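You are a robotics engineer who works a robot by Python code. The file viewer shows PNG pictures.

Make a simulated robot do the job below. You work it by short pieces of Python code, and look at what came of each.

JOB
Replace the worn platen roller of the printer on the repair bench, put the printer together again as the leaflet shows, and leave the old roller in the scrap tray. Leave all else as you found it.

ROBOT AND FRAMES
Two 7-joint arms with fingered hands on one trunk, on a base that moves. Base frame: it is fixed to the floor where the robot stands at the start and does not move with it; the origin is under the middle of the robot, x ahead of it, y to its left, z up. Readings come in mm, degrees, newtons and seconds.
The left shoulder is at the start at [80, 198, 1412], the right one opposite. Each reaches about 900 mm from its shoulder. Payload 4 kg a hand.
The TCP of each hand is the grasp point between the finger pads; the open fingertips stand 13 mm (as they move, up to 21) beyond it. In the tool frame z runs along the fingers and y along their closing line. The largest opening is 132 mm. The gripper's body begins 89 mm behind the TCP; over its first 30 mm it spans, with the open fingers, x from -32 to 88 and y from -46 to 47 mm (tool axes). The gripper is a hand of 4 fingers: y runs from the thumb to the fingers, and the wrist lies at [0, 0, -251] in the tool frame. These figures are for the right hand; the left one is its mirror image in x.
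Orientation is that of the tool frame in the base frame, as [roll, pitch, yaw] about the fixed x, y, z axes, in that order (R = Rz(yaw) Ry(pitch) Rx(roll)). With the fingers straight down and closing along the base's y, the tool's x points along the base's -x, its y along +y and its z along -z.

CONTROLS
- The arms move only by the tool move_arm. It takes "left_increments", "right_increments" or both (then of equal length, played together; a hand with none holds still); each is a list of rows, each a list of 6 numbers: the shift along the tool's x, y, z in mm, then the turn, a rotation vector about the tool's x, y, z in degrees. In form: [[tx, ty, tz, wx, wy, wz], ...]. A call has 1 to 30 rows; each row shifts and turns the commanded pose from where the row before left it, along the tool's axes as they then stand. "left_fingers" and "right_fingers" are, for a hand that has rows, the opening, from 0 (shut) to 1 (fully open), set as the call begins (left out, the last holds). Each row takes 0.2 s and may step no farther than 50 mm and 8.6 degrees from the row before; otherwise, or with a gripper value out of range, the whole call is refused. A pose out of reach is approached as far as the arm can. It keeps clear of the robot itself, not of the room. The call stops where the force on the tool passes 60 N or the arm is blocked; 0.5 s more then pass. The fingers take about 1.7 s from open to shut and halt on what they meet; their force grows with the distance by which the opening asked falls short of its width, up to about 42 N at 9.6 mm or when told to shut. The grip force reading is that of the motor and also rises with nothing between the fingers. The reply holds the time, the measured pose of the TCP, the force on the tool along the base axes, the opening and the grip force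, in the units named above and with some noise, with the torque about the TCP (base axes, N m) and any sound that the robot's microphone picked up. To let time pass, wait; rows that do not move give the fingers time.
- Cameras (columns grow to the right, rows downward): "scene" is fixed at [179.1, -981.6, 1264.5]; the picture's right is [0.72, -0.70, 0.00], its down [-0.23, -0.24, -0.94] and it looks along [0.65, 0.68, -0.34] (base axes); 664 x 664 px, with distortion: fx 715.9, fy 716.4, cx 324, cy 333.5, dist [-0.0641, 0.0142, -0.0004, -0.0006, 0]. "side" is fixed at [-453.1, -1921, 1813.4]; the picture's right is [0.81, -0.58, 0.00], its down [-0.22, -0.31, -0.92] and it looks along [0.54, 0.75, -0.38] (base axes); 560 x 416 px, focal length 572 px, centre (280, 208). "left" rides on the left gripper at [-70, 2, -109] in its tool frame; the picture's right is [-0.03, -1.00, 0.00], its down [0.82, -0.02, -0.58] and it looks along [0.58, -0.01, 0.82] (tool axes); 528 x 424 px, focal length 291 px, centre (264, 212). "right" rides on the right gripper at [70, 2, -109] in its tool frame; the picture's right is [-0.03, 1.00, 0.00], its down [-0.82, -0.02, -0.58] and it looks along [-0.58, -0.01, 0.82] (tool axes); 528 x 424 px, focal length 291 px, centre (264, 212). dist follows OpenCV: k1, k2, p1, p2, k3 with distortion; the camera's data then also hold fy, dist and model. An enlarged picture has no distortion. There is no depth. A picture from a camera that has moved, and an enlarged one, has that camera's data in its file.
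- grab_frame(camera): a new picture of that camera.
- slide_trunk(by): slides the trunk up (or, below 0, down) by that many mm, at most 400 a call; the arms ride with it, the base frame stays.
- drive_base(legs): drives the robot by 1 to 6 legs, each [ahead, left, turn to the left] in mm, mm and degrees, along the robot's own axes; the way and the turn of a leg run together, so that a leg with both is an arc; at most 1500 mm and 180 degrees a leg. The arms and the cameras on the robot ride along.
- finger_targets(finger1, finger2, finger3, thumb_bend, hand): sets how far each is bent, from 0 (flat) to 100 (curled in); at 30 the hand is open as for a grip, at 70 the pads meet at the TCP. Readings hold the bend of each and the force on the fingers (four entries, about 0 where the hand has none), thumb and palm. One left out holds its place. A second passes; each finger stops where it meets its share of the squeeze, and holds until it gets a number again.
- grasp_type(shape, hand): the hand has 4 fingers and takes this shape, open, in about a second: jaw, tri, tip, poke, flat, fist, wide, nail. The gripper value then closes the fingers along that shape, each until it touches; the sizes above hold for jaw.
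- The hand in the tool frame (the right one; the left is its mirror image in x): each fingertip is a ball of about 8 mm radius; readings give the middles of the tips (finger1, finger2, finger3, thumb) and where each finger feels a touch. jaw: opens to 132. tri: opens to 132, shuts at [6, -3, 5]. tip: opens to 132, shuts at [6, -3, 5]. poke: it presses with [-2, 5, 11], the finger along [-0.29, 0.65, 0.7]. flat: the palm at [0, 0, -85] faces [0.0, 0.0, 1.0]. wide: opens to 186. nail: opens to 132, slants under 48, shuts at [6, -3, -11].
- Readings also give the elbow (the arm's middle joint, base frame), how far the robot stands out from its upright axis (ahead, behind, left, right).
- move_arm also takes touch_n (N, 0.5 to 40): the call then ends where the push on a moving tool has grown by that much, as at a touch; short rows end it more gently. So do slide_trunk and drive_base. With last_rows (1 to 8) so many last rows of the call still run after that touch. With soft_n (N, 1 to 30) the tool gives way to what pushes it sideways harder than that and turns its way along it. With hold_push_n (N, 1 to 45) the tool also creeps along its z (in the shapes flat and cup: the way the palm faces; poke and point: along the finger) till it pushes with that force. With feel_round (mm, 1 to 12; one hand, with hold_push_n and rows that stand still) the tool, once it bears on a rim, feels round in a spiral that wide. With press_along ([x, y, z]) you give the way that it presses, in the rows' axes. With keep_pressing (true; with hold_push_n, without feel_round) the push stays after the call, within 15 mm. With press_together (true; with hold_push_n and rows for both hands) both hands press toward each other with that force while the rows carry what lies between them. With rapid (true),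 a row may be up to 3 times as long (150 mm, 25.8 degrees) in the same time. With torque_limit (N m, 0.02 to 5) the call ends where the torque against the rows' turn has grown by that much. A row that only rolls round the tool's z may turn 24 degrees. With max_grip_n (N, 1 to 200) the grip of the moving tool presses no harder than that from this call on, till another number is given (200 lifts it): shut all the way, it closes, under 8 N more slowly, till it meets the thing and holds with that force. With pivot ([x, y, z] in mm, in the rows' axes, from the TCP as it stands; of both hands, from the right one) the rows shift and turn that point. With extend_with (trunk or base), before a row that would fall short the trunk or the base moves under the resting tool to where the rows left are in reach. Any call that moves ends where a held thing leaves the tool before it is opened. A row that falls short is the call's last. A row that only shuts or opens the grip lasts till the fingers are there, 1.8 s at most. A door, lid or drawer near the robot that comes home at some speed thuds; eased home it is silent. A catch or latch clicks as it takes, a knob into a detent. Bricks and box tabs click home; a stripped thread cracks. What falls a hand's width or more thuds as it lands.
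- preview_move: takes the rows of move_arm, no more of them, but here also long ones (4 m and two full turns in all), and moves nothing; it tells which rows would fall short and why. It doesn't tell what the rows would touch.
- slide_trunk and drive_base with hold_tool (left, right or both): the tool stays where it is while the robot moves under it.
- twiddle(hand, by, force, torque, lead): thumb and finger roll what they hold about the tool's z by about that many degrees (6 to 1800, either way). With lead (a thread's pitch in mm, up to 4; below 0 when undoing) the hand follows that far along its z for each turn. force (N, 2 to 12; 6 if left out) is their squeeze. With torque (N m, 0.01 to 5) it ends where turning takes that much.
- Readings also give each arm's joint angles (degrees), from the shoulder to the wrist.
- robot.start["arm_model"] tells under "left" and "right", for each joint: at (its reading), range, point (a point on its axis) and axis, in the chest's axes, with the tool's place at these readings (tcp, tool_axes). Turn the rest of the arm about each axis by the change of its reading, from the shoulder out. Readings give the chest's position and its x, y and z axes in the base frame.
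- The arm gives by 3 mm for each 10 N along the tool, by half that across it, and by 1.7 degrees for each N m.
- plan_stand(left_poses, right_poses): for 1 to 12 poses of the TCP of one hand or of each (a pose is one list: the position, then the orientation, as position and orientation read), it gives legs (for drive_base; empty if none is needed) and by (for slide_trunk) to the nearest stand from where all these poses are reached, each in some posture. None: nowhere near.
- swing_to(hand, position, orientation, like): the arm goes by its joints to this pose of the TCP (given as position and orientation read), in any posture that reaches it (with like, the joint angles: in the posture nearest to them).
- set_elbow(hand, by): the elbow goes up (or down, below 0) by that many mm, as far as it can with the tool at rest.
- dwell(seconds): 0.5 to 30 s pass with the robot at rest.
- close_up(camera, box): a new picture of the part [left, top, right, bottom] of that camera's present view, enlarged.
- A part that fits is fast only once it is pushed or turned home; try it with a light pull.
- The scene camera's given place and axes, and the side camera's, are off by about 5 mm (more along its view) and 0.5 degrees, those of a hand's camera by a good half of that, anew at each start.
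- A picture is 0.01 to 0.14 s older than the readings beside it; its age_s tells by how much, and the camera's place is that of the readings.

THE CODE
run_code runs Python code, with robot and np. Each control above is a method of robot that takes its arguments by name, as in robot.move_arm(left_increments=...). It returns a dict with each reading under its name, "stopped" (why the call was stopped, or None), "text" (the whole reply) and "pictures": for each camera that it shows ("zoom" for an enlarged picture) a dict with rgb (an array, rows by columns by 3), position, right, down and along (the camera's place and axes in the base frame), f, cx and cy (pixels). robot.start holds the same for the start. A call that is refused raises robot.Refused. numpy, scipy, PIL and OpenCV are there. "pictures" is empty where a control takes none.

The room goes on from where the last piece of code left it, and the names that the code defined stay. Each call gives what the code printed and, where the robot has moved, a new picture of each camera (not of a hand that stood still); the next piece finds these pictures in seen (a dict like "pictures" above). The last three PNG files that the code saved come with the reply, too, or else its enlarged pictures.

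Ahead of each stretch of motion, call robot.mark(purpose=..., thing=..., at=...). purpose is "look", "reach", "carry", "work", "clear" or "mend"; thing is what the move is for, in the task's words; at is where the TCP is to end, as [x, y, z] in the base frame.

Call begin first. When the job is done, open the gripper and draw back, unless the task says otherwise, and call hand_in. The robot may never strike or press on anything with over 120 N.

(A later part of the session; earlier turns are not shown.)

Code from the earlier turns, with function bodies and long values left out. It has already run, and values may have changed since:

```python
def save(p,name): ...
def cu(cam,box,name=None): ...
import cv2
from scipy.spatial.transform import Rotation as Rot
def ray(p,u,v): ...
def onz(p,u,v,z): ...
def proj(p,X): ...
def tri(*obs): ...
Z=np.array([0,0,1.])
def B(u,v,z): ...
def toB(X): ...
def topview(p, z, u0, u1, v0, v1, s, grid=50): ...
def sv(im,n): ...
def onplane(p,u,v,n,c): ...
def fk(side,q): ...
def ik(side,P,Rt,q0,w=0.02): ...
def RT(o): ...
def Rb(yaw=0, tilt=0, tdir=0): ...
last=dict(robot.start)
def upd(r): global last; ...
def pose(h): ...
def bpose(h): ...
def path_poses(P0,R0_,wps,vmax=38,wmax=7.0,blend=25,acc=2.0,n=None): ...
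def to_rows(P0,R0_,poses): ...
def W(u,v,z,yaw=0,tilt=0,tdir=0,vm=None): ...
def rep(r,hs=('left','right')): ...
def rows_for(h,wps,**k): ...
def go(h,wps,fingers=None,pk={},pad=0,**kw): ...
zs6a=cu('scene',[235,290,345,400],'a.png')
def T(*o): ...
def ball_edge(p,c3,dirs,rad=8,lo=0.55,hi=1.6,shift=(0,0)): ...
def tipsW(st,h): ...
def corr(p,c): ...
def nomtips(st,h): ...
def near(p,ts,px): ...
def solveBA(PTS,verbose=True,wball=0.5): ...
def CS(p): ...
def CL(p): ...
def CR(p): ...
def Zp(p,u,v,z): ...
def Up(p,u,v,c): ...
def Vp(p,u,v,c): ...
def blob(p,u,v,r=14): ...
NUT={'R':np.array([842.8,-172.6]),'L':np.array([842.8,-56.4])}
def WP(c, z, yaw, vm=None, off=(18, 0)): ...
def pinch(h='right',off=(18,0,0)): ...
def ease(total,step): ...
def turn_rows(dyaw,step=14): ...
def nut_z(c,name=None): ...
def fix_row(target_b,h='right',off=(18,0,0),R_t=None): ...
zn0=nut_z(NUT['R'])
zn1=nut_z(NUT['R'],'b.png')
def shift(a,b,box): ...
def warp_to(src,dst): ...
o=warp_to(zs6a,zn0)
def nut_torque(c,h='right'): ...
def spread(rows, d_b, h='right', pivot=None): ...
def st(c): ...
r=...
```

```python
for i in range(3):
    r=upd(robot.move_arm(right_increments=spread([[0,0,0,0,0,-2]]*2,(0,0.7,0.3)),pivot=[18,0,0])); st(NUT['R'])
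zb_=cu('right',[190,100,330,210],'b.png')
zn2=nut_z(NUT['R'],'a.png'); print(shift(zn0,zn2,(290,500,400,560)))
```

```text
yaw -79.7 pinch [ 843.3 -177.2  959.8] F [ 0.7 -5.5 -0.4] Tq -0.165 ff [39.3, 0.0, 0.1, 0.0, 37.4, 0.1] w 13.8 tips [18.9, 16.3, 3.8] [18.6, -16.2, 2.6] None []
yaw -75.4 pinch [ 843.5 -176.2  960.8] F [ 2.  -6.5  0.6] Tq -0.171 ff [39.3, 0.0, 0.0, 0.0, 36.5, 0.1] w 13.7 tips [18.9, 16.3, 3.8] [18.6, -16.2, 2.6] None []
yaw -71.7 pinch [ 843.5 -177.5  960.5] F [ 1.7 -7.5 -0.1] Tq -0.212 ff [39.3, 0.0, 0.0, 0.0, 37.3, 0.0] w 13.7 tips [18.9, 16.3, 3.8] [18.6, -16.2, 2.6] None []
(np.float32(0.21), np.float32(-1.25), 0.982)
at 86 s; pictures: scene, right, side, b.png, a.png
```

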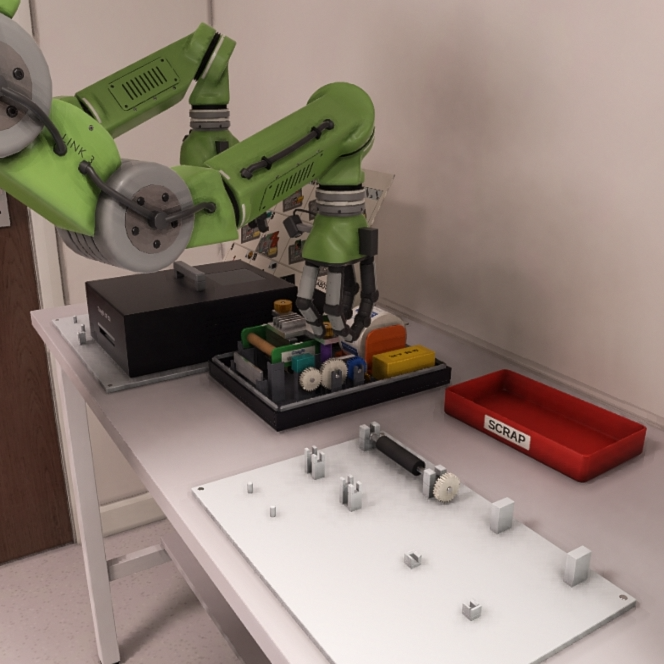

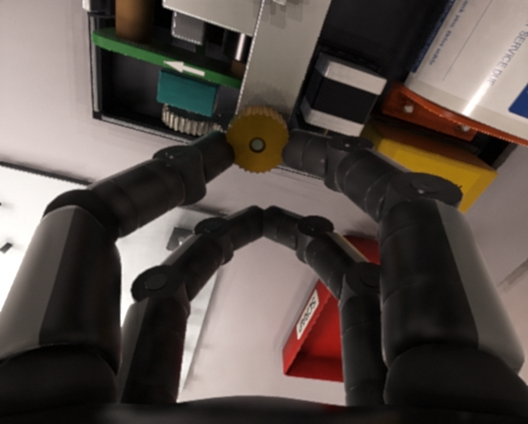

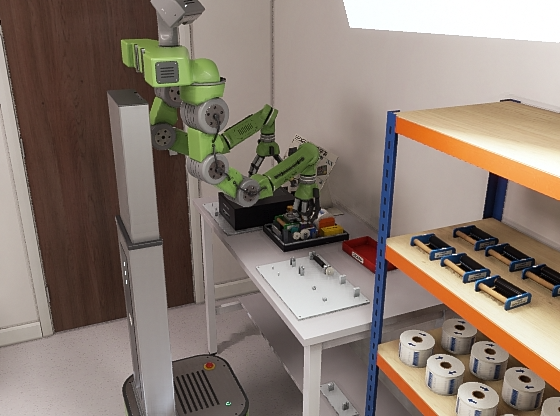

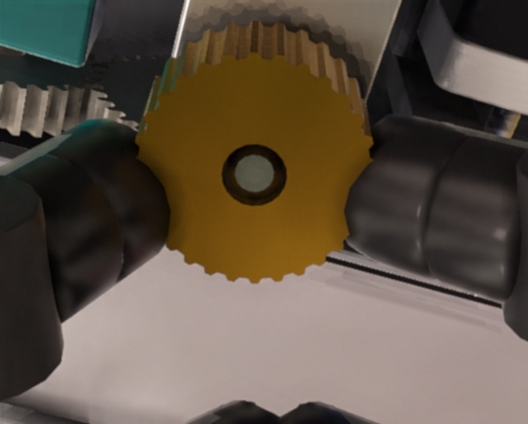

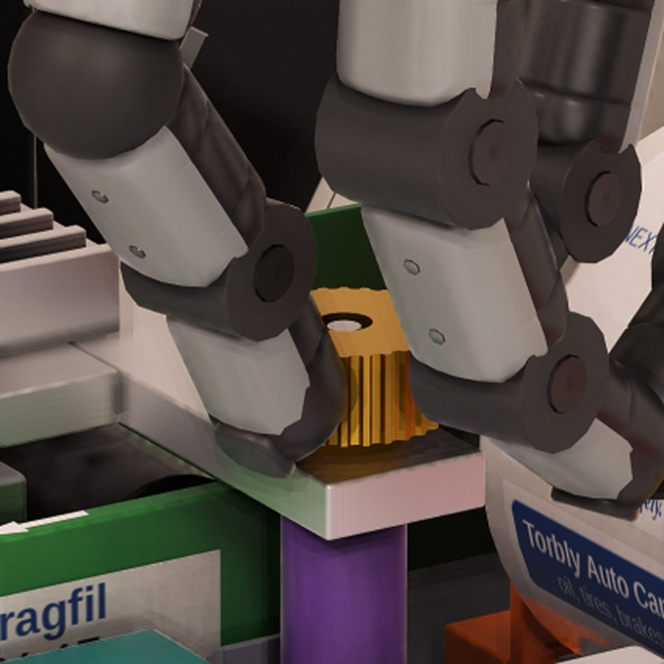

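```python
r=upd(robot.move_arm(right_increments=spread(turn_rows(50.6,6),(0,0,0.8)),pivot=[18,0,0],torque_limit=0.5)); st(NUT['R'])
zb_=cu('right',[190,100,330,210],'b.png')
zn2=nut_z(NUT['R'],'a.png'); print(shift(zn0,zn2,(290,500,400,560)))
```

```text
yaw -20.6 pinch [ 846.4 -173.6  961.7] F [10.8 -1.  -3. ] Tq -0.072 ff [39.7, 0.0, 0.0, 0.1, 35.8, 0.0] w 13.7 tips [18.9, 16.3, 3.8] [18.1, -16.3, 3.3] None []
(np.float32(-1.08), np.float32(-1.71), 0.99)
at 88 s; pictures: scene, right, side, b.png, a.png
```

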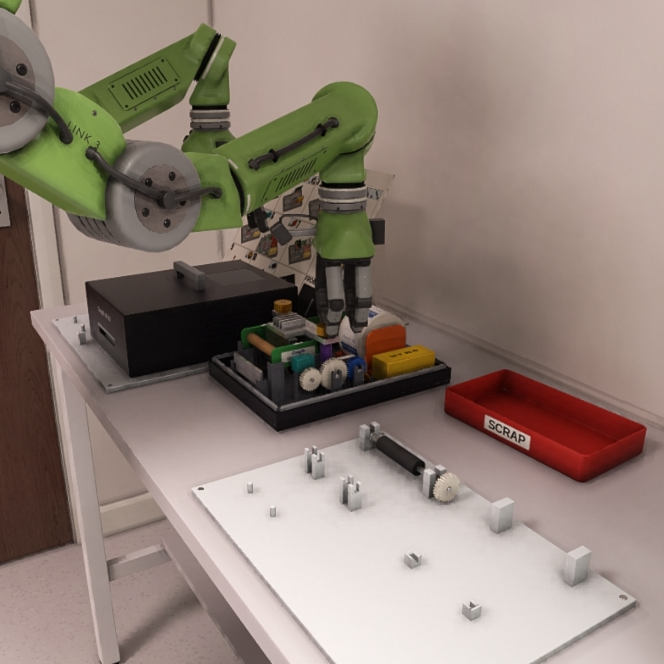

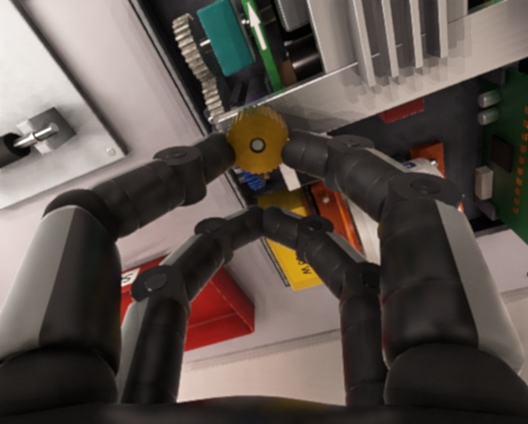

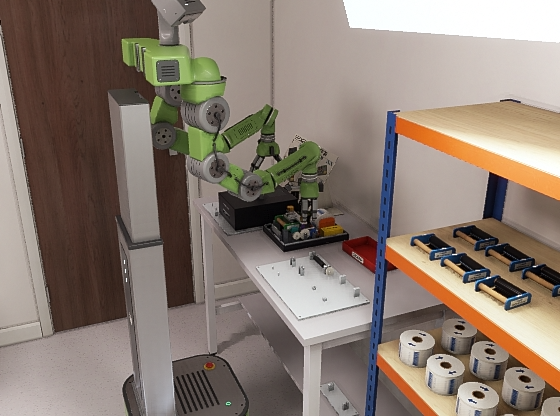

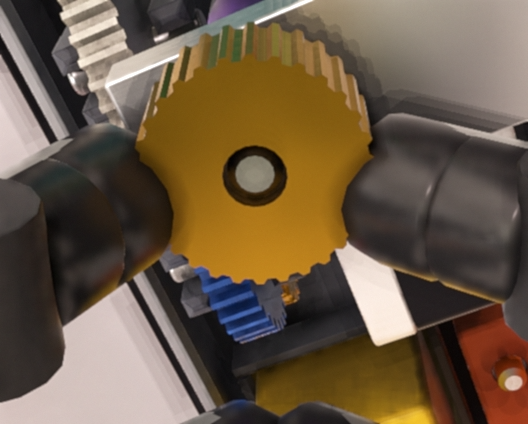

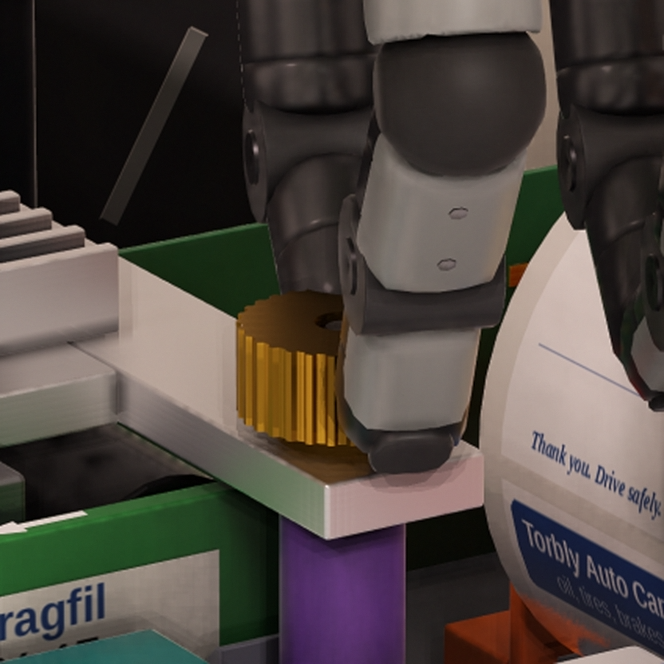

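```python
r=upd(robot.move_arm(right_increments=spread(turn_rows(56,8.4),(0,0,0.2)),pivot=[18,0,0],max_grip_n=14)); st(NUT['R'])
zn2=nut_z(NUT['R'],'a.png'); 
def nut_rise(ref,cur):
    a=shift(ref,cur,(255,285,330,330)); b=shift(ref,cur,(290,500,400,560)); h=shift(ref,cur,(305,305,385,325))
    return a,h,b
print(nut_rise(zn0,zn2))
TURNED={'R':75+56}
```

```text
yaw 35.6 pinch [ 843.1 -170.2  963.7] F [ 3.2  7.  -5.6] Tq -0.056 ff [13.1, 0.1, 0.1, 0.0, 9.5, 0.0] w 12.6 tips [17.6, 15.9, 4.7] [19.1, -18.2, 5.7] None []
((np.float32(20.87), np.float32(-4.94), 0.563), (np.float32(-10.7), np.float32(1.09), 0.83), (np.float32(-10.92), np.float32(-0.18), 0.993))
at 90 s; pictures: scene, right, side, a.png
```

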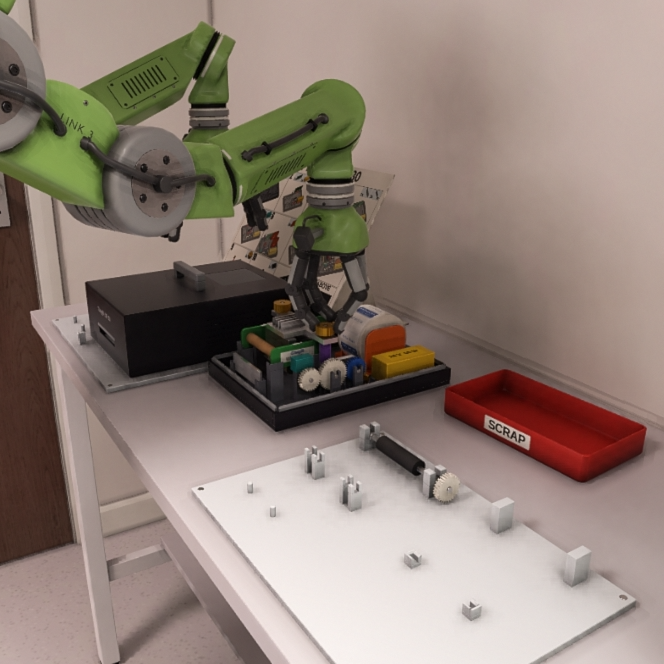

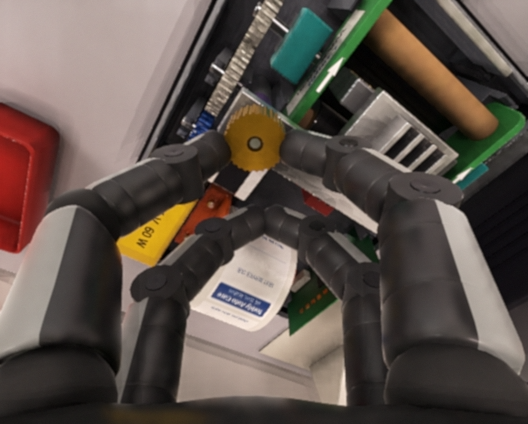

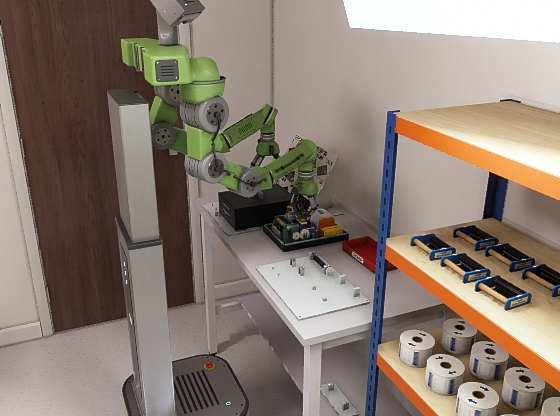

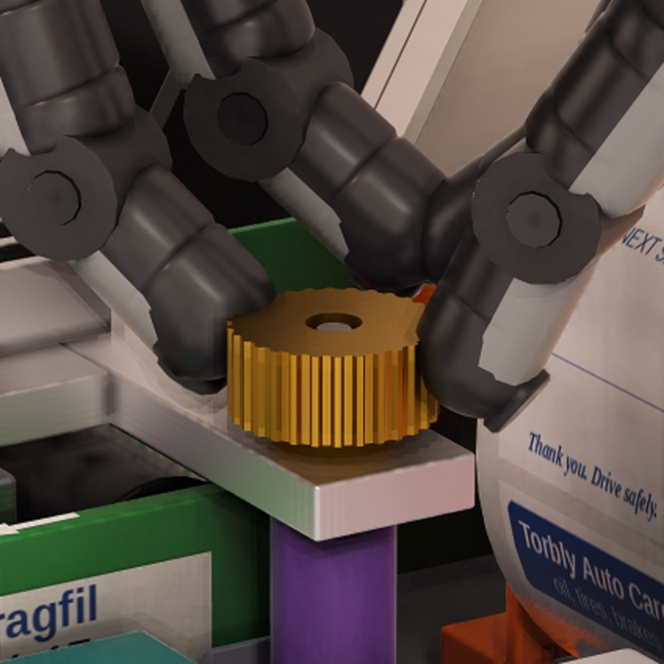

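```python
def hole_px(p):
    hsv=cv2.cvtColor(p['rgb'],cv2.COLOR_RGB2HSV).astype(int)
    y=((hsv[...,0]>10)&(hsv[...,0]<30)&(hsv[...,1]>150)).astype(np.uint8)
    vv=hsv[...,2]
    n,lab,stt,cen=cv2.connectedComponentsWithStats(y); k=1+np.argmax(stt[1:,4]); m=(lab==k)
    med=np.median(vv[m]); y=(m&(vv>0.62*med)).astype(np.uint8)
    cs,hi=cv2.findContours(y,cv2.RETR_CCOMP,cv2.CHAIN_APPROX_NONE)
    best=None
    for c,h in zip(cs,hi[0]):
        if h[3]>=0 and len(c)>30:
            a=cv2.contourArea(c); e=cv2.fitEllipse(c); fill=a/(np.pi*e[1][0]*e[1][1]/4)
            if fill>0.9 and min(e[1])/max(e[1])>0.6 and (best is None or a>best[0]): best=(a,e)
    return best[1] if best else None
def see_nut(c,ztop,name=None):
    f=robot.grab_frame(camera='right')['pictures']['right']
    px=proj(CR(f),B(c[0],c[1],ztop)); z=cu('right',[px[0]-55,px[1]-44,px[0]+55,px[1]+44],name)
    e=hole_px(z)
    return (Zp(CR(z),*e[0],ztop)[:2],np.round(e[1],1)) if e else (None,None)
r=upd(robot.move_arm(right_increments=[[0]*6]+spread(turn_rows(-133,15),(-1.0,-1.6,-2.2))+[[0]*6],right_fingers=0.25,pivot=[18,0,0],rapid=True)); st(NUT['R'])
print(see_nut(NUT['R'],960.4,'a.png'))
zn3=nut_z(NUT['R'],'b.png'); print(nut_rise(zn0,zn3))
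```

```text
yaw -97.1 pinch [ 839.8 -173.8  962.1] F [-0.1  0.5  0.5] Tq 0.015 ff [0.0, 0.0, 0.0, 0.0, 0.1, 0.1] w 32.4 tips [17.3, 24.8, 5.8] [18.4, -25.5, 5.6] None []
(array([ 840.1, -172.5]), array([75.5, 81.3]))
((np.float32(-11.17), np.float32(-0.02), 0.968), (np.float32(-10.48), np.float32(1.01), 0.905), (25, np.float32(-7.35), 0.807))
at 95 s; pictures: scene, right, side, a.png, b.png
```

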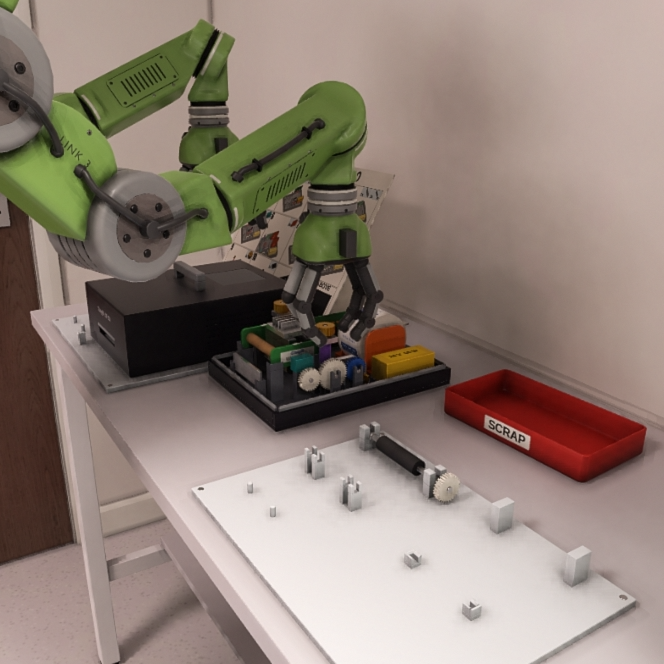

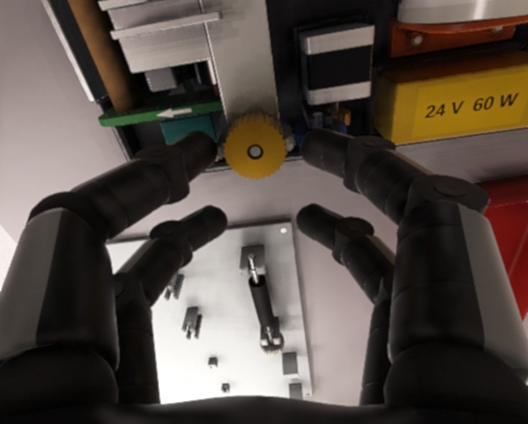

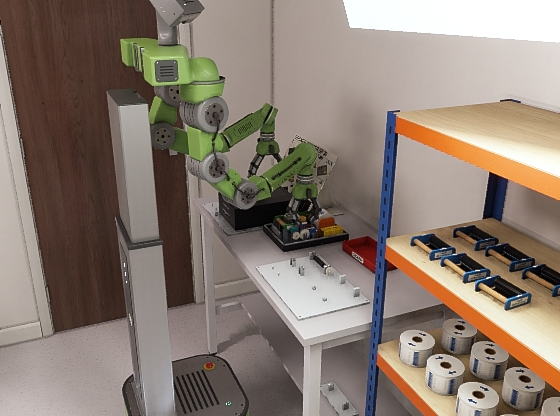

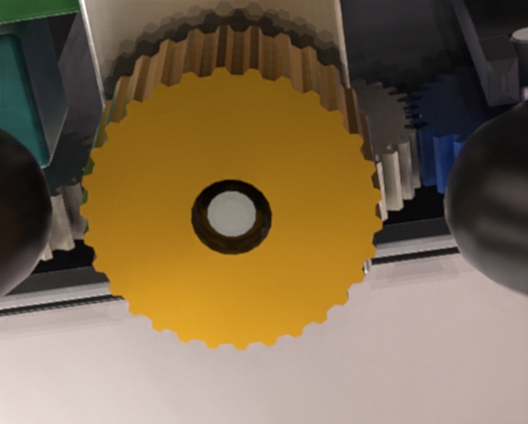

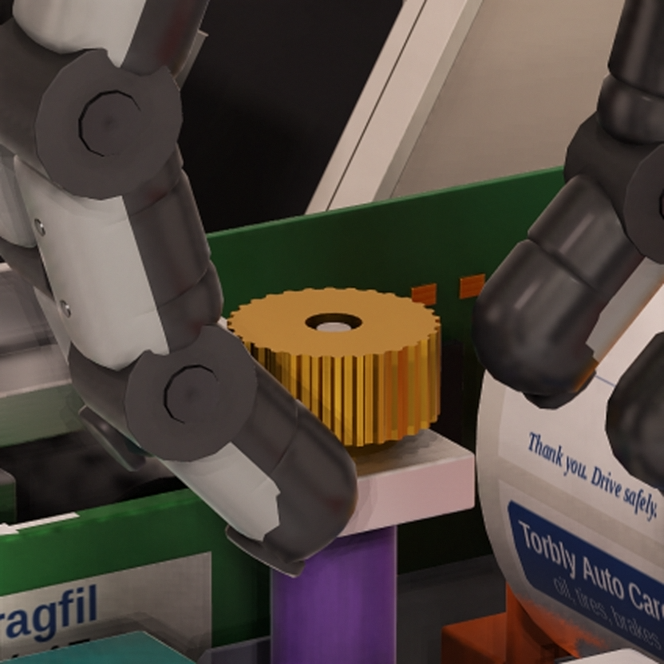

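```python
NUT['R']=np.array([840.8,-172.6])
def stroke(c,ang=135,grip=9,dz=0.0,ret=True,corr_gain=0.5,ztarget=None,sign=1):
    r=upd(robot.move_arm(right_increments=[[0]*6,[0]*6]+spread(turn_rows(sign*ang,8.4),(0,0,dz)),right_fingers=0.0,max_grip_n=grip,pivot=[18,0,0])); st(c)
    pe=pinch()
    if r['stopped']: return r
    if ret:
        r=upd(robot.move_arm(right_increments=[[0]*6]+turn_rows(-sign*ang,15),right_fingers=0.25,pivot=[18,0,0],rapid=True)); print('   back',bpose('right')[1],pinch(),toB(last['right_wrist_force']))
    return r
for i in range(2):
    r=stroke(NUT['R'],dz=0.3); TURNED['R']+=135
    zn=nut_z([842.8,-172.6],'b.png'); print(TURNED,nut_rise(zn0,zn)[:2],see_nut(NUT['R'],960.4+TURNED['R']/360,'a.png'))
```

```text
yaw 37.6 pinch [ 841.7 -172.5  962.1] F [1.1 4.7 0.4] Tq -0.0 ff [8.6, 0.1, 0.0, 0.0, 6.6, 0.0] w 13.8 tips [17.9, 18.3, 4.9] [18.3, -18.0, 4.3] None []
   back -97.8 [ 843.1 -174.   961.4] [-0.4 -0.7 -0.2]
{'R': 266} ((np.float32(-9.64), np.float32(-2.98), 0.915), (np.float32(-10.5), np.float32(-1.79), 0.712)) (array([ 840.1, -173. ]), array([75.5, 81.5]))
yaw 37.4 pinch [ 842.1 -170.   962.7] F [ 0.7  4.3 -1.1] Tq -0.073 ff [9.6, 0.1, 0.0, 0.0, 5.7, 0.0] w 14.6 tips [18.3, 17.6, 6.5] [18.8, -18.5, 4.0] None []
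   back -97.5 [ 841.8 -174.1  962.9] [0.1 0.  0.3]
{'R': 401} ((np.float32(-10.82), np.float32(-5.31), 0.91), (np.float32(-10.43), np.float32(-4.95), 0.701)) (array([ 840.7, -172.5]), array([75.5, 81.3]))
at 113 s; pictures: scene, left, side, b.png, a.png
```

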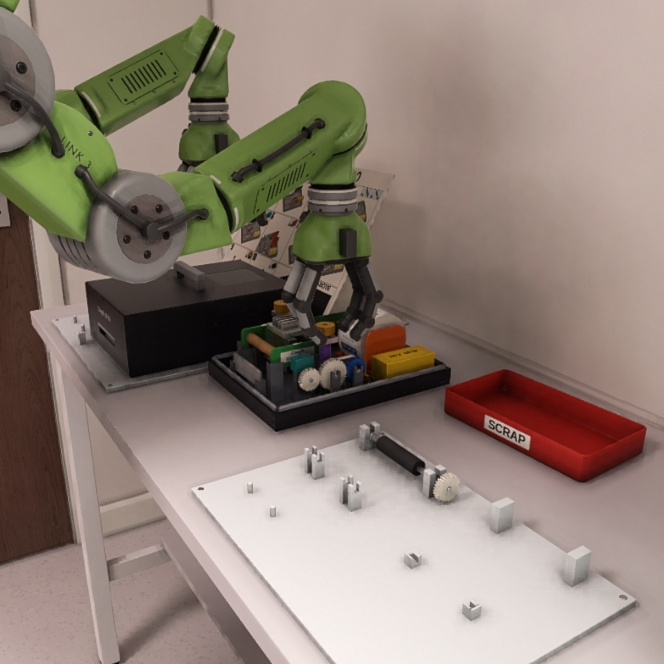

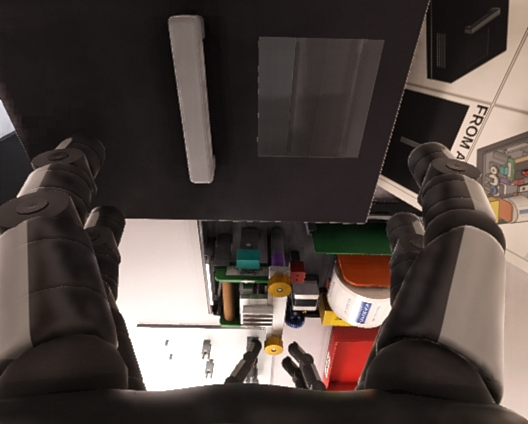

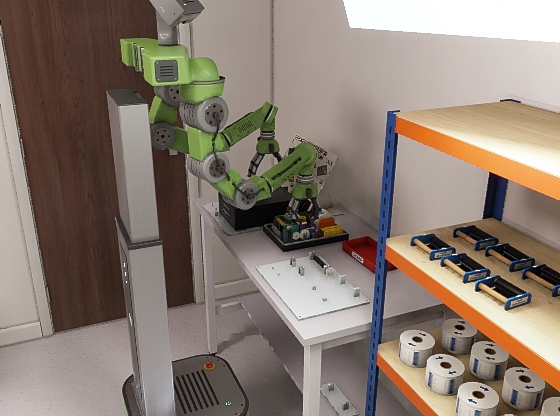

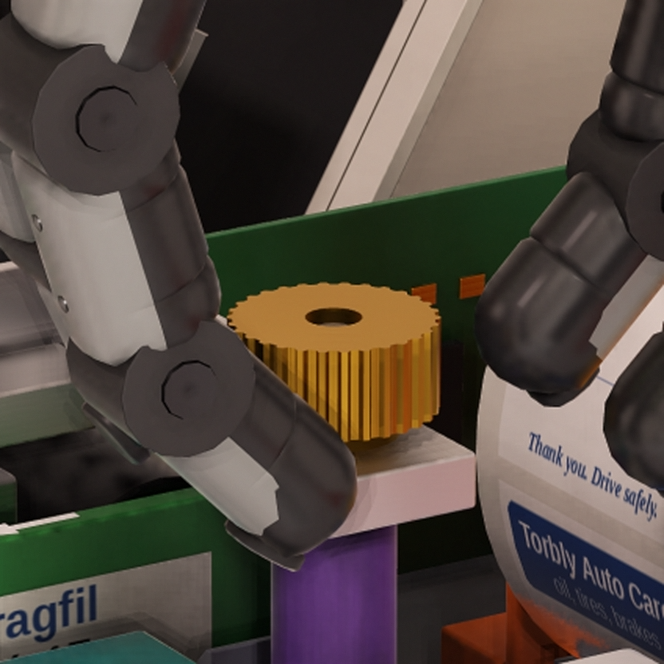

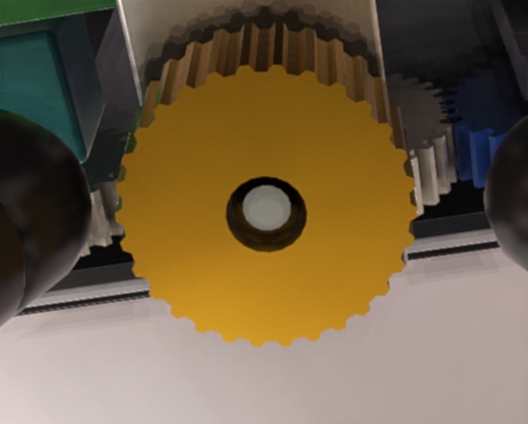

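```python
print(bpose('left'))
def top_shift(ref,cur):
    # vertical shift of the nut's far top rim (px, up = positive), by the yellow mask
    out=[]
    for p in (ref,cur):
        hsv=cv2.cvtColor(p['rgb'],cv2.COLOR_RGB2HSV).astype(int)
        y=((hsv[...,0]>11)&(hsv[...,0]<28)&(hsv[...,1]>130)&(hsv[...,2]>50))
        cols=y[150:420,300:370]
        out.append(np.mean(np.argmax(cv2.erode(cols.astype(np.uint8),np.ones((3,1)))>0,axis=0)))
    return round(out[0]-out[1],2)
print(top_shift(zn0,zn3),top_shift(zn0,zn))
prev=top_shift(zn0,zn)
for i in range(6):
    r=stroke(NUT['R'],dz=0.3); TURNED['R']+=135
    zn=nut_z([842.8,-172.6],'b.png'); h=top_shift(zn0,zn); print(TURNED,h,see_nut(NUT['R'],960.4+h/8.1,'a.png'))
    if r['stopped'] or h-prev<1.2 or h-prev>5: break
    prev=h
```

```text
(array([ 815.6,  115.8, 1051.5]), 90.3, [0.004, -0.005, -1.0])
0.41 5.59
yaw 37.6 pinch [ 841.  -172.7  961.7] F [-1.1  5.3  0.2] Tq -0.002 ff [9.8, 0.1, 0.1, 0.1, 5.0, 0.0] w 14.2 tips [17.0, 18.8, 5.3] [17.9, -16.8, 5.1] None []
   back -97.8 [ 841.4 -173.9  962.4] [-0.4 -0.1  0. ]
{'R': 536} 8.21 (array([ 840.6, -173.2]), array([75.6, 81.3]))
yaw 37.5 pinch [ 842.8 -172.2  961.8] F [1.2 3.9 0. ] Tq -0.039 ff [9.3, 0.1, 0.0, 0.0, 6.4, 0.1] w 14.4 tips [17.7, 18.4, 4.6] [17.6, -18.4, 5.1] None []
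   back -97.4 [ 841.7 -173.7  961.7] [ 0.7 -0.1  0.7]
{'R': 671} 10.89 (array([ 840.5, -173.3]), array([75.9, 81.7]))
yaw 37.6 pinch [ 842.5 -171.4  962.7] F [-0.   3.8 -0.1] Tq -0.06 ff [9.7, 0.0, 0.1, 0.0, 7.1, 0.0] w 13.1 tips [18.4, 18.0, 5.8] [17.9, -16.8, 5.3] None []
   back -97.7 [ 842.7 -174.   962.1] [-0.2  1.3 -0.4]
{'R': 806} 13.6 (array([ 841.3, -171.8]), array([75.7, 81.6]))
yaw 37.7 pinch [ 842.4 -170.7  962.1] F [1.9 4.9 0.3] Tq 0.004 ff [9.0, 0.1, 0.0, 0.1, 6.6, 0.0] w 13.4 tips [18.1, 17.0, 5.3] [17.4, -17.5, 4.0] None []
   back -97.8 [ 841.4 -173.4  963.6] [0.8 0.3 0.5]
{'R': 941} 15.61 (array([ 840.8, -172.4]), array([75.9, 82. ]))
yaw 37.7 pinch [ 841.6 -172.8  962.7] F [2.2 4.7 0.7] Tq -0.014 ff [9.7, 0.0, 0.1, 0.0, 7.6, 0.1] w 13.2 tips [18.7, 18.2, 4.5] [18.1, -17.9, 5.3] None []
   back -97.8 [ 841.2 -173.2  963. ] [ 1.1  0.6 -0.4]
{'R': 1076} 18.34 (array([ 840.9, -173.2]), array([75.3, 81.8]))
yaw 37.6 pinch [ 842.8 -171.3  962.5] F [ 0.8  4.1 -0.1] Tq 0.006 ff [8.0, 0.0, 0.0, 0.0, 6.3, 0.1] w 13.3 tips [17.5, 17.6, 5.1] [18.6, -17.6, 4.4] None []
   back -97.9 [ 841.9 -174.   962.6] [0.6 0.2 0.8]
{'R': 1211} 20.8 (array([ 840.7, -173.4]), array([75.1, 82. ]))
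at 167 s; pictures: scene, left, side, b.png, a.png
```

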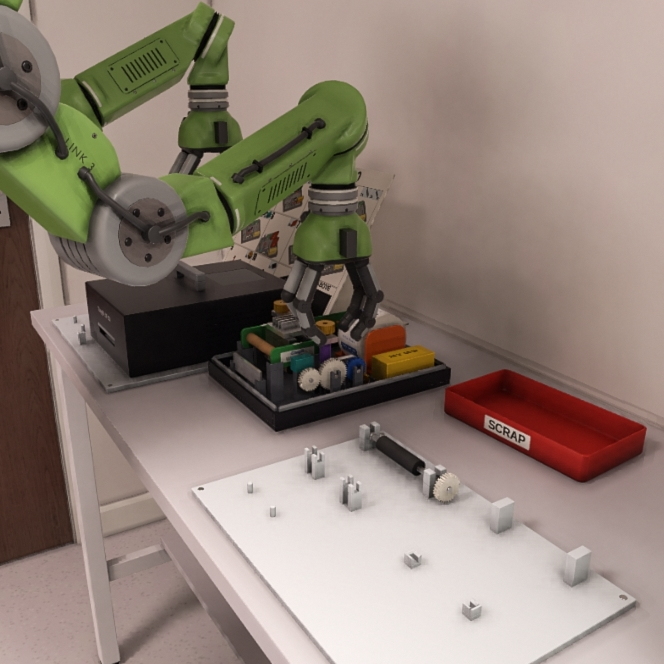

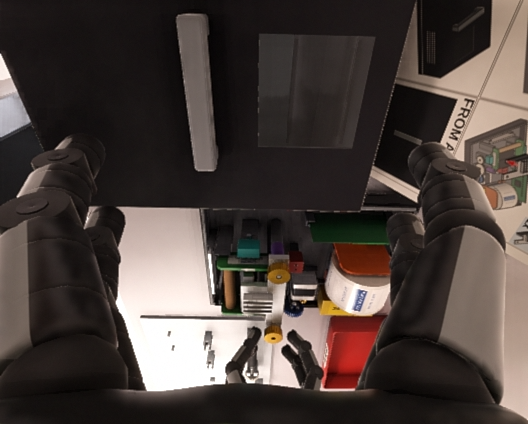

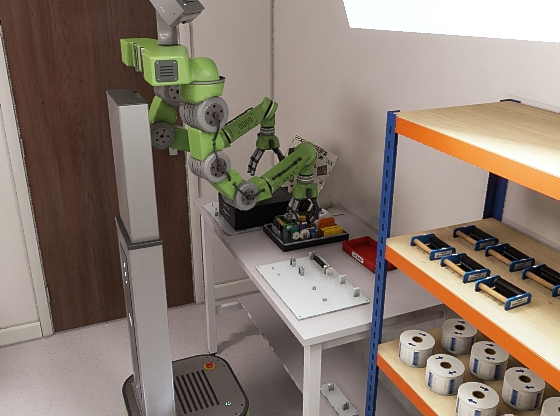

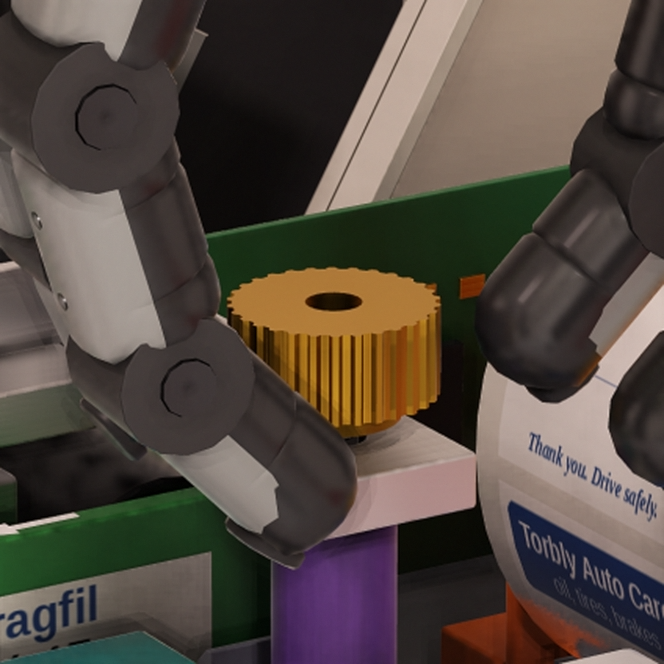

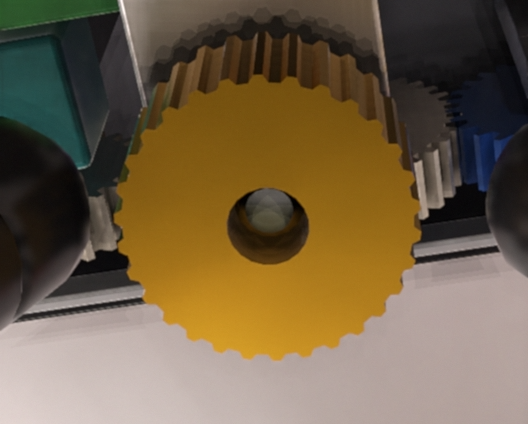

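```python
print(bpose('left'))
def mv(rows,**kw):
    return upd(robot.move_arm(right_increments=rows,left_increments=[[0]*6]*len(rows),**kw))
def stroke(c,ang=135,grip=9,dz=0.0,ret=True,sign=1,back_shift=(0,0,0)):
    r=mv([[0]*6,[0]*6]+spread(turn_rows(sign*ang,8.4),(0,0,dz)),right_fingers=0.0,max_grip_n=grip,pivot=[18,0,0]); st(c)
    if r['stopped']: return r
    if ret:
        r=mv([[0]*6]+spread(turn_rows(-sign*ang,15),back_shift),right_fingers=0.25,pivot=[18,0,0],rapid=True); print('   back',bpose('right')[1],pinch(),toB(last['right_wrist_force']),'left',bpose('left')[0])
    return r
prev=20.8
for i in range(4):
    r=stroke(NUT['R'],dz=0.4); TURNED['R']+=135
    zn=nut_z([842.8,-172.6],'b.png'); h=top_shift(zn0,zn); print(TURNED,h,see_nut(NUT['R'],960.4+h/8.1,'a.png'))
    if r['stopped'] or h-prev<1.5 or h-prev>4: break
    prev=h
```

```text
(array([ 816.8,  115. , 1069.8]), 90.2, [0.004, -0.003, -1.0])
yaw 37.5 pinch [ 841.7 -171.   962.1] F [-0.4  4.4 -0.1] Tq -0.048 ff [9.3, 0.0, 0.1, 0.0, 6.3, 0.0] w 15.1 tips [18.7, 17.6, 5.2] [18.7, -18.3, 4.7] None []
   back -97.5 [ 842.7 -172.8  960.3] [-0.   0.2 -0.2] left [ 817.5  115.1 1074.2]
{'R': 1346} 23.26 (array([ 840.9, -173.8]), array([76.8, 82.7]))
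yaw 37.3 pinch [ 841.  -171.2  961.9] F [ 1.2  2.7 -0.1] Tq -0.076 ff [9.2, 0.0, 0.0, 0.0, 7.3, 0.1] w 12.0 tips [18.2, 18.5, 6.5] [18.4, -18.1, 4.8] None []
   back -97.8 [ 841.8 -175.   960.3] [ 0.4 -0.2 -0.9] left [ 816.6  115.  1070.5]
{'R': 1481} 25.93 (array([ 840.3, -172.9]), array([76.6, 83.1]))
yaw 37.6 pinch [ 842.2 -173.3  961.3] F [ 0.6  3.4 -1. ] Tq -0.013 ff [8.7, 0.1, 0.0, 0.1, 7.1, 0.0] w 12.5 tips [17.7, 17.5, 5.3] [17.8, -16.6, 4.7] None []
   back -97.9 [ 843.2 -172.5  960.9] [-0.4 -0.1 -0.1] left [ 816.   114.3 1071.1]
{'R': 1616} 28.74 (array([ 839.9, -172.9]), array([75.7, 82.7]))
yaw 37.8 pinch [ 841.3 -171.6  963. ] F [ 0.7  3.7 -0.4] Tq -0.034 ff [9.7, 0.1, 0.1, 0.0, 7.2, 0.0] w 12.8 tips [17.9, 17.0, 4.6] [18.5, -18.3, 5.0] None []
   back -97.6 [ 842.5 -173.9  961.4] [ 0.4 -0.1  0.8] left [ 816.6  114.9 1071.3]
{'R': 1751} 29.11 (array([ 841.2, -174.5]), array([75.9, 82.7]))
at 204 s; pictures: scene, side, b.png, a.png
```

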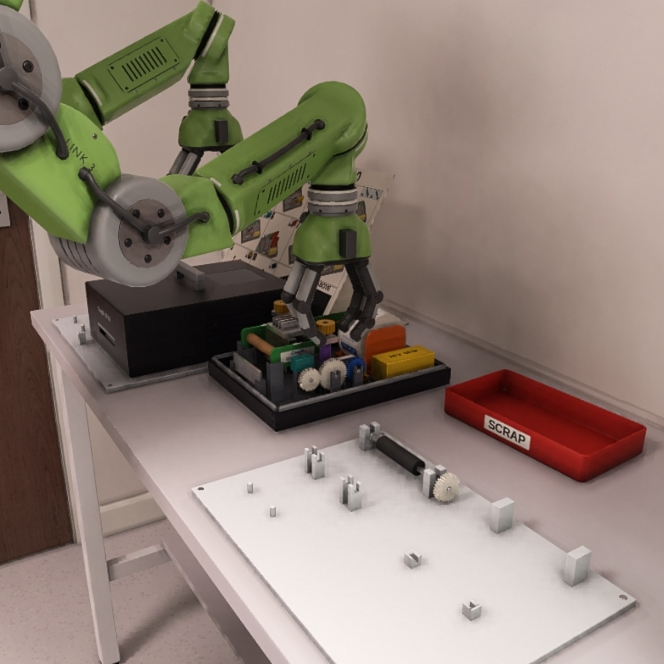

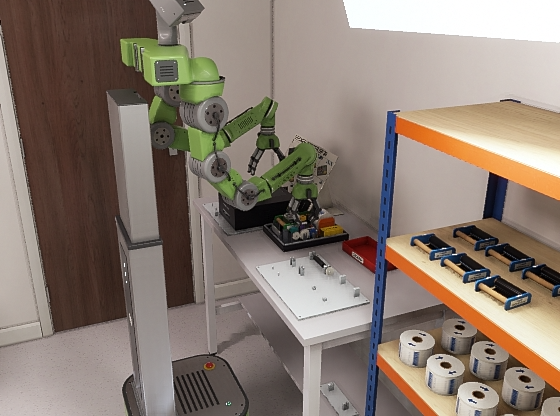

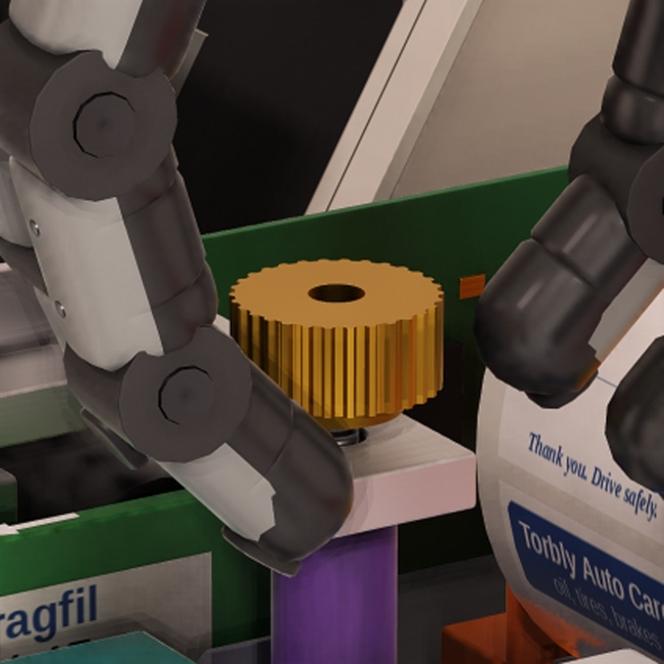

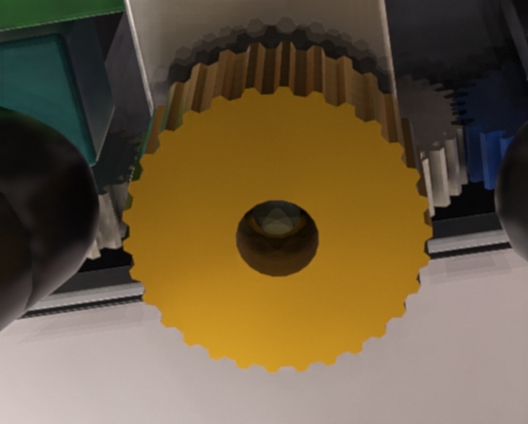

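```python
robot.mark(purpose='carry',thing='right thumb nut',at=WP((895,-290),866,-97)[0].tolist())
r=mv(spread([[0]*6]*2,(-1.0,0.6,3.0))); st(NUT['R'])
r=mv([[0]*6]*4,right_fingers=0.0,max_grip_n=9); st(NUT['R'])
NUTGRIP_R=(pinch(),pose('right'))
za=cu('right',[190,100,330,210],'a.png')
r=mv([[0,0,-d,0,0,0] for d in (1.5,3,4,5,5,3)],touch_n=6); st(NUT['R'])
zb_=cu('right',[190,100,330,210],'b.png'); zn=cu('scene',[295,295,355,355],'c.png')
```

```text
yaw -97.7 pinch [ 840.8 -173.3  965.1] F [-0.4  0.  -0.2] Tq -0.028 ff [0.0, 0.1, 0.1, 0.0, 0.0, 0.1] w 34.0 tips [18.1, 25.4, 4.8] [17.9, -24.4, 5.3] None []
yaw -97.7 pinch [ 840.5 -173.2  964.9] F [-0.3 -0.2  0. ] Tq -0.015 ff [6.9, 0.0, 0.0, 0.1, 7.8, 0.0] w 11.2 tips [17.9, 18.3, 5.8] [18.3, -16.4, 5.0] None []
yaw -97.7 pinch [ 842.5 -173.4  984.9] F [-0.  -0.4 -0.3] Tq 0.0 ff [8.4, 0.0, 0.1, 0.0, 8.4, 0.0] w 10.5 tips [17.9, 18.3, 5.8] [18.1, -17.3, 6.0] None []
at 208 s; pictures: scene, right, side, a.png, b.png, c.png
```

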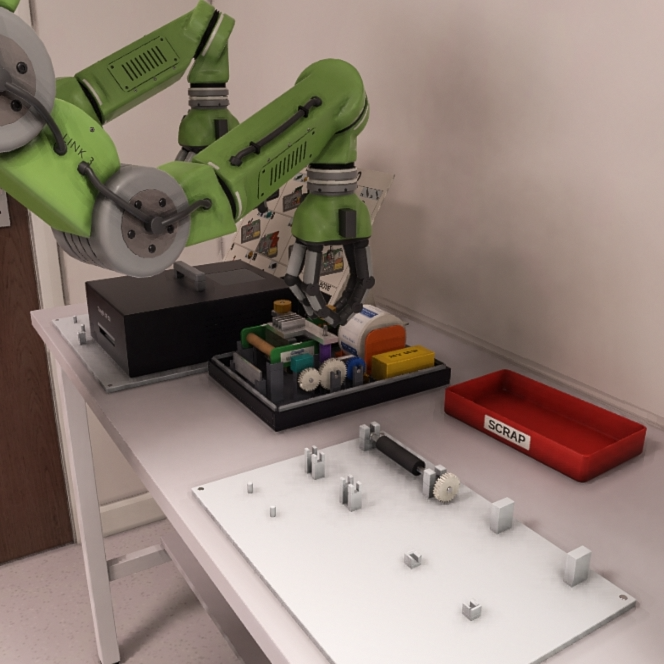

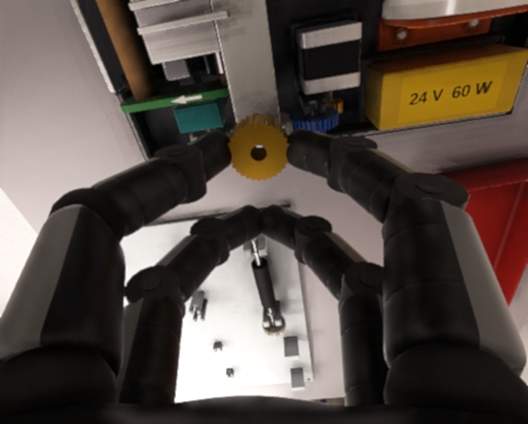

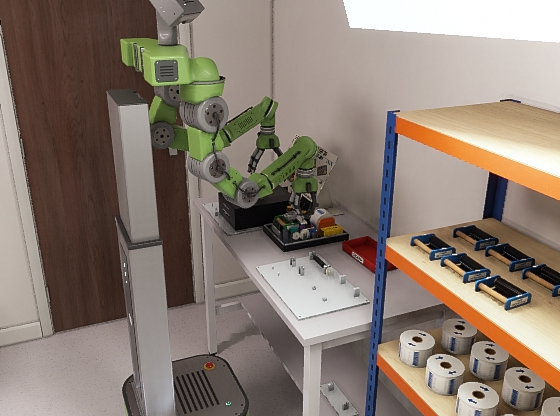

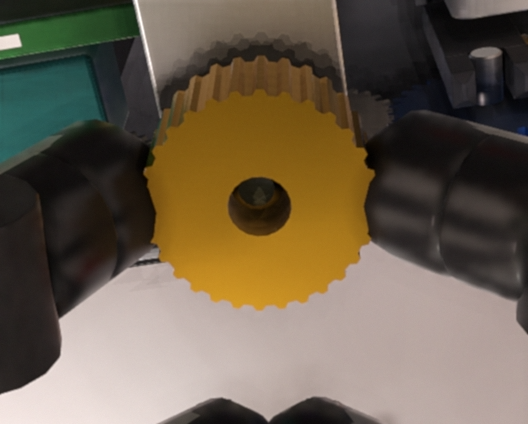

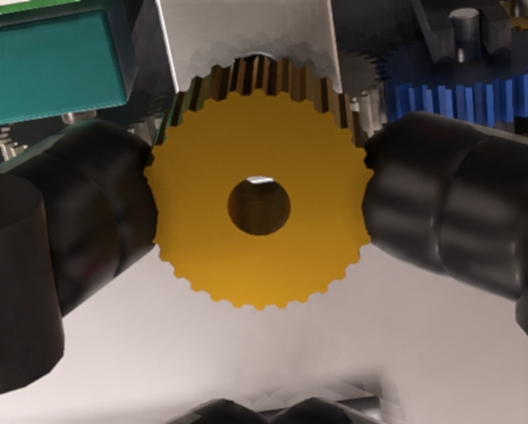

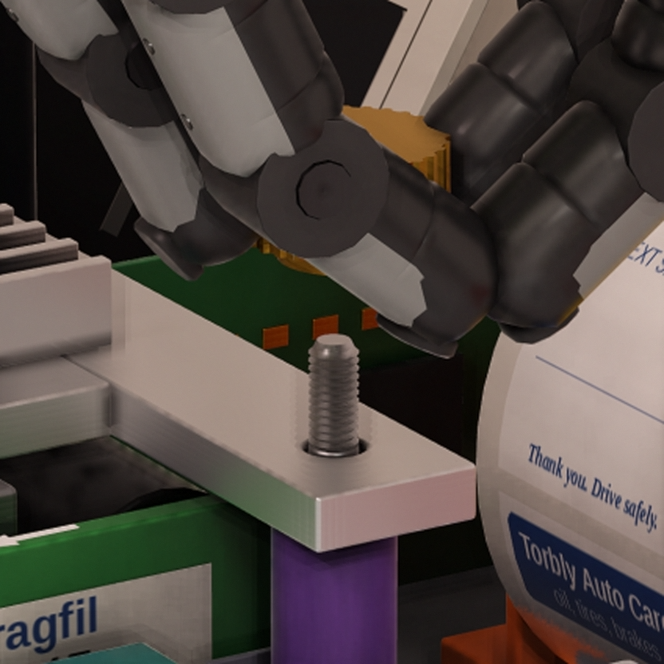

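```python
CMD={h:pose(h) for h in ('left','right')}
CMD['right']=(CMD['right'][0]+B(-1.0,0.2,0.8),CMD['right'][1])
def integ(P,rows,pivot=None):
    p,R_=P; pv=np.zeros(3) if pivot is None else np.array(pivot,float)
    for row in rows:
        c=p+R_@pv+R_@np.array(row[:3],float); R_=R_@Rot.from_rotvec(np.radians(row[3:])).as_matrix(); p=c-R_@pv
    return p,R_
def mv(rows,h='right',gain=0.25,hold=True,**kw):
    o='left' if h=='right' else 'right'
    a={h+'_increments':rows}
    if hold: a[o+'_increments']=[[0]*6]*len(rows)
    r=upd(robot.move_arm(**a,**kw))
    pm,Rm=pose(h)
    if r['stopped'] or 'short by' in r['text'] or any(k in kw for k in ('soft_n','hold_push_n')): CMD[h]=(pm,Rm)
    else:
        p,R_=integ(CMD[h],rows,kw.get('pivot'))
        F=np.linalg.norm(last[h+'_wrist_force']); g=gain if F<2.5 else 0.0
        CMD[h]=(p+g*(pm-p),R_@Rot.from_rotvec(0.3*Rot.from_matrix(R_.T@Rm).as_rotvec()).as_matrix())
    if not hold: CMD[o]=pose(o)
    return r
def crow(h,wps,**k):
    p,R_=CMD[h]; return to_rows(p,R_,path_poses(p,R_,wps,**k))
def goto(wps,h='right',pre=0,pad=0,pk={},check=True,**kw):
    rows=[[0]*6]*pre+crow(h,wps,**pk)+[[0]*6]*pad
    if check:
        pv=robot.preview_move(**{h+'_increments':rows})['text']
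        if not pv.startswith('every'): print('PREVIEW:',pv); return None
    r=mv(rows,h,**kw); rep(r,(h,)); print('   cmd',toB(CMD[h][0]),'rows',len(rows)); return r
def down(h='right',dist=12,step=2,touch=2.5,**kw):
    n=int(np.ceil(dist/step)); R_=CMD[h][1]; t=R_.T@(-Z*dist/n)
    r=mv([[float(t[0]),float(t[1]),float(t[2]),0,0,0]]*n,h,touch_n=touch,hold=False,**kw); rep(r,(h,)); return r
yw=bpose('right')[1]
r=goto([WP((895,-290),975,yw),WP((895,-290),873,yw)],pk=dict(blend=45,vmax=32))
if r and not r['stopped']: r=down(dist=12,step=1.5,touch=2)
print(pinch())
```

```text
right [890.99, -307.85, 874.5] yaw -97.7 z [0.002, -0.0, -1.0] F(b) [-0.3 -0.4 -0.1] M [-0.02, 0.01, 0.02] w 10.5 gf 8.5 ff [8.4, 0.0, 0.1, 0.1, 8.3, 0.1] q [-1.4, 15.4, 10.6, 70.2, 140.0, 118.2, 149.2]
t 211.2 stopped: None | left joints allow a turn about the tool's z of: [110.0, -250.0] / right joints allow a turn about the tool's z of: [20.0, -330.0] / stops so far: 1 | chest [320.4, -193.8, 1427.2]
   cmd [ 892.2 -307.8  873.4] rows 10
right [892.29, -307.26, 865.0] yaw -97.7 z [0.0, -0.0, -1.0] F(b) [1.  0.3 0.7] M [-0.0, 0.01, -0.03] w 10.5 gf 9.2 ff [8.7, 0.1, 0.0, 0.0, 9.0, 0.0] q [-1.3, 16.3, 9.3, 68.8, 141.6, 115.5, 150.6]
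t 213.5 stopped: stopped in row 8 (right hand): the force on the tool changed by as much as was asked; the commanded pose now lies on the row's line, as far along as the tool got | right joints allow a turn about the tool's z of: [20.0, -330.0] / stops so far: 1 / stopped in row 8 (right hand): the force on the tool changed by as much as was asked; the commanded pose now lies on the row's line, as far along as the tool got | chest [320.6, -193.9, 1427.2]
[ 894.7 -289.4  865. ]
at 214 s; pictures: scene, right, side
```

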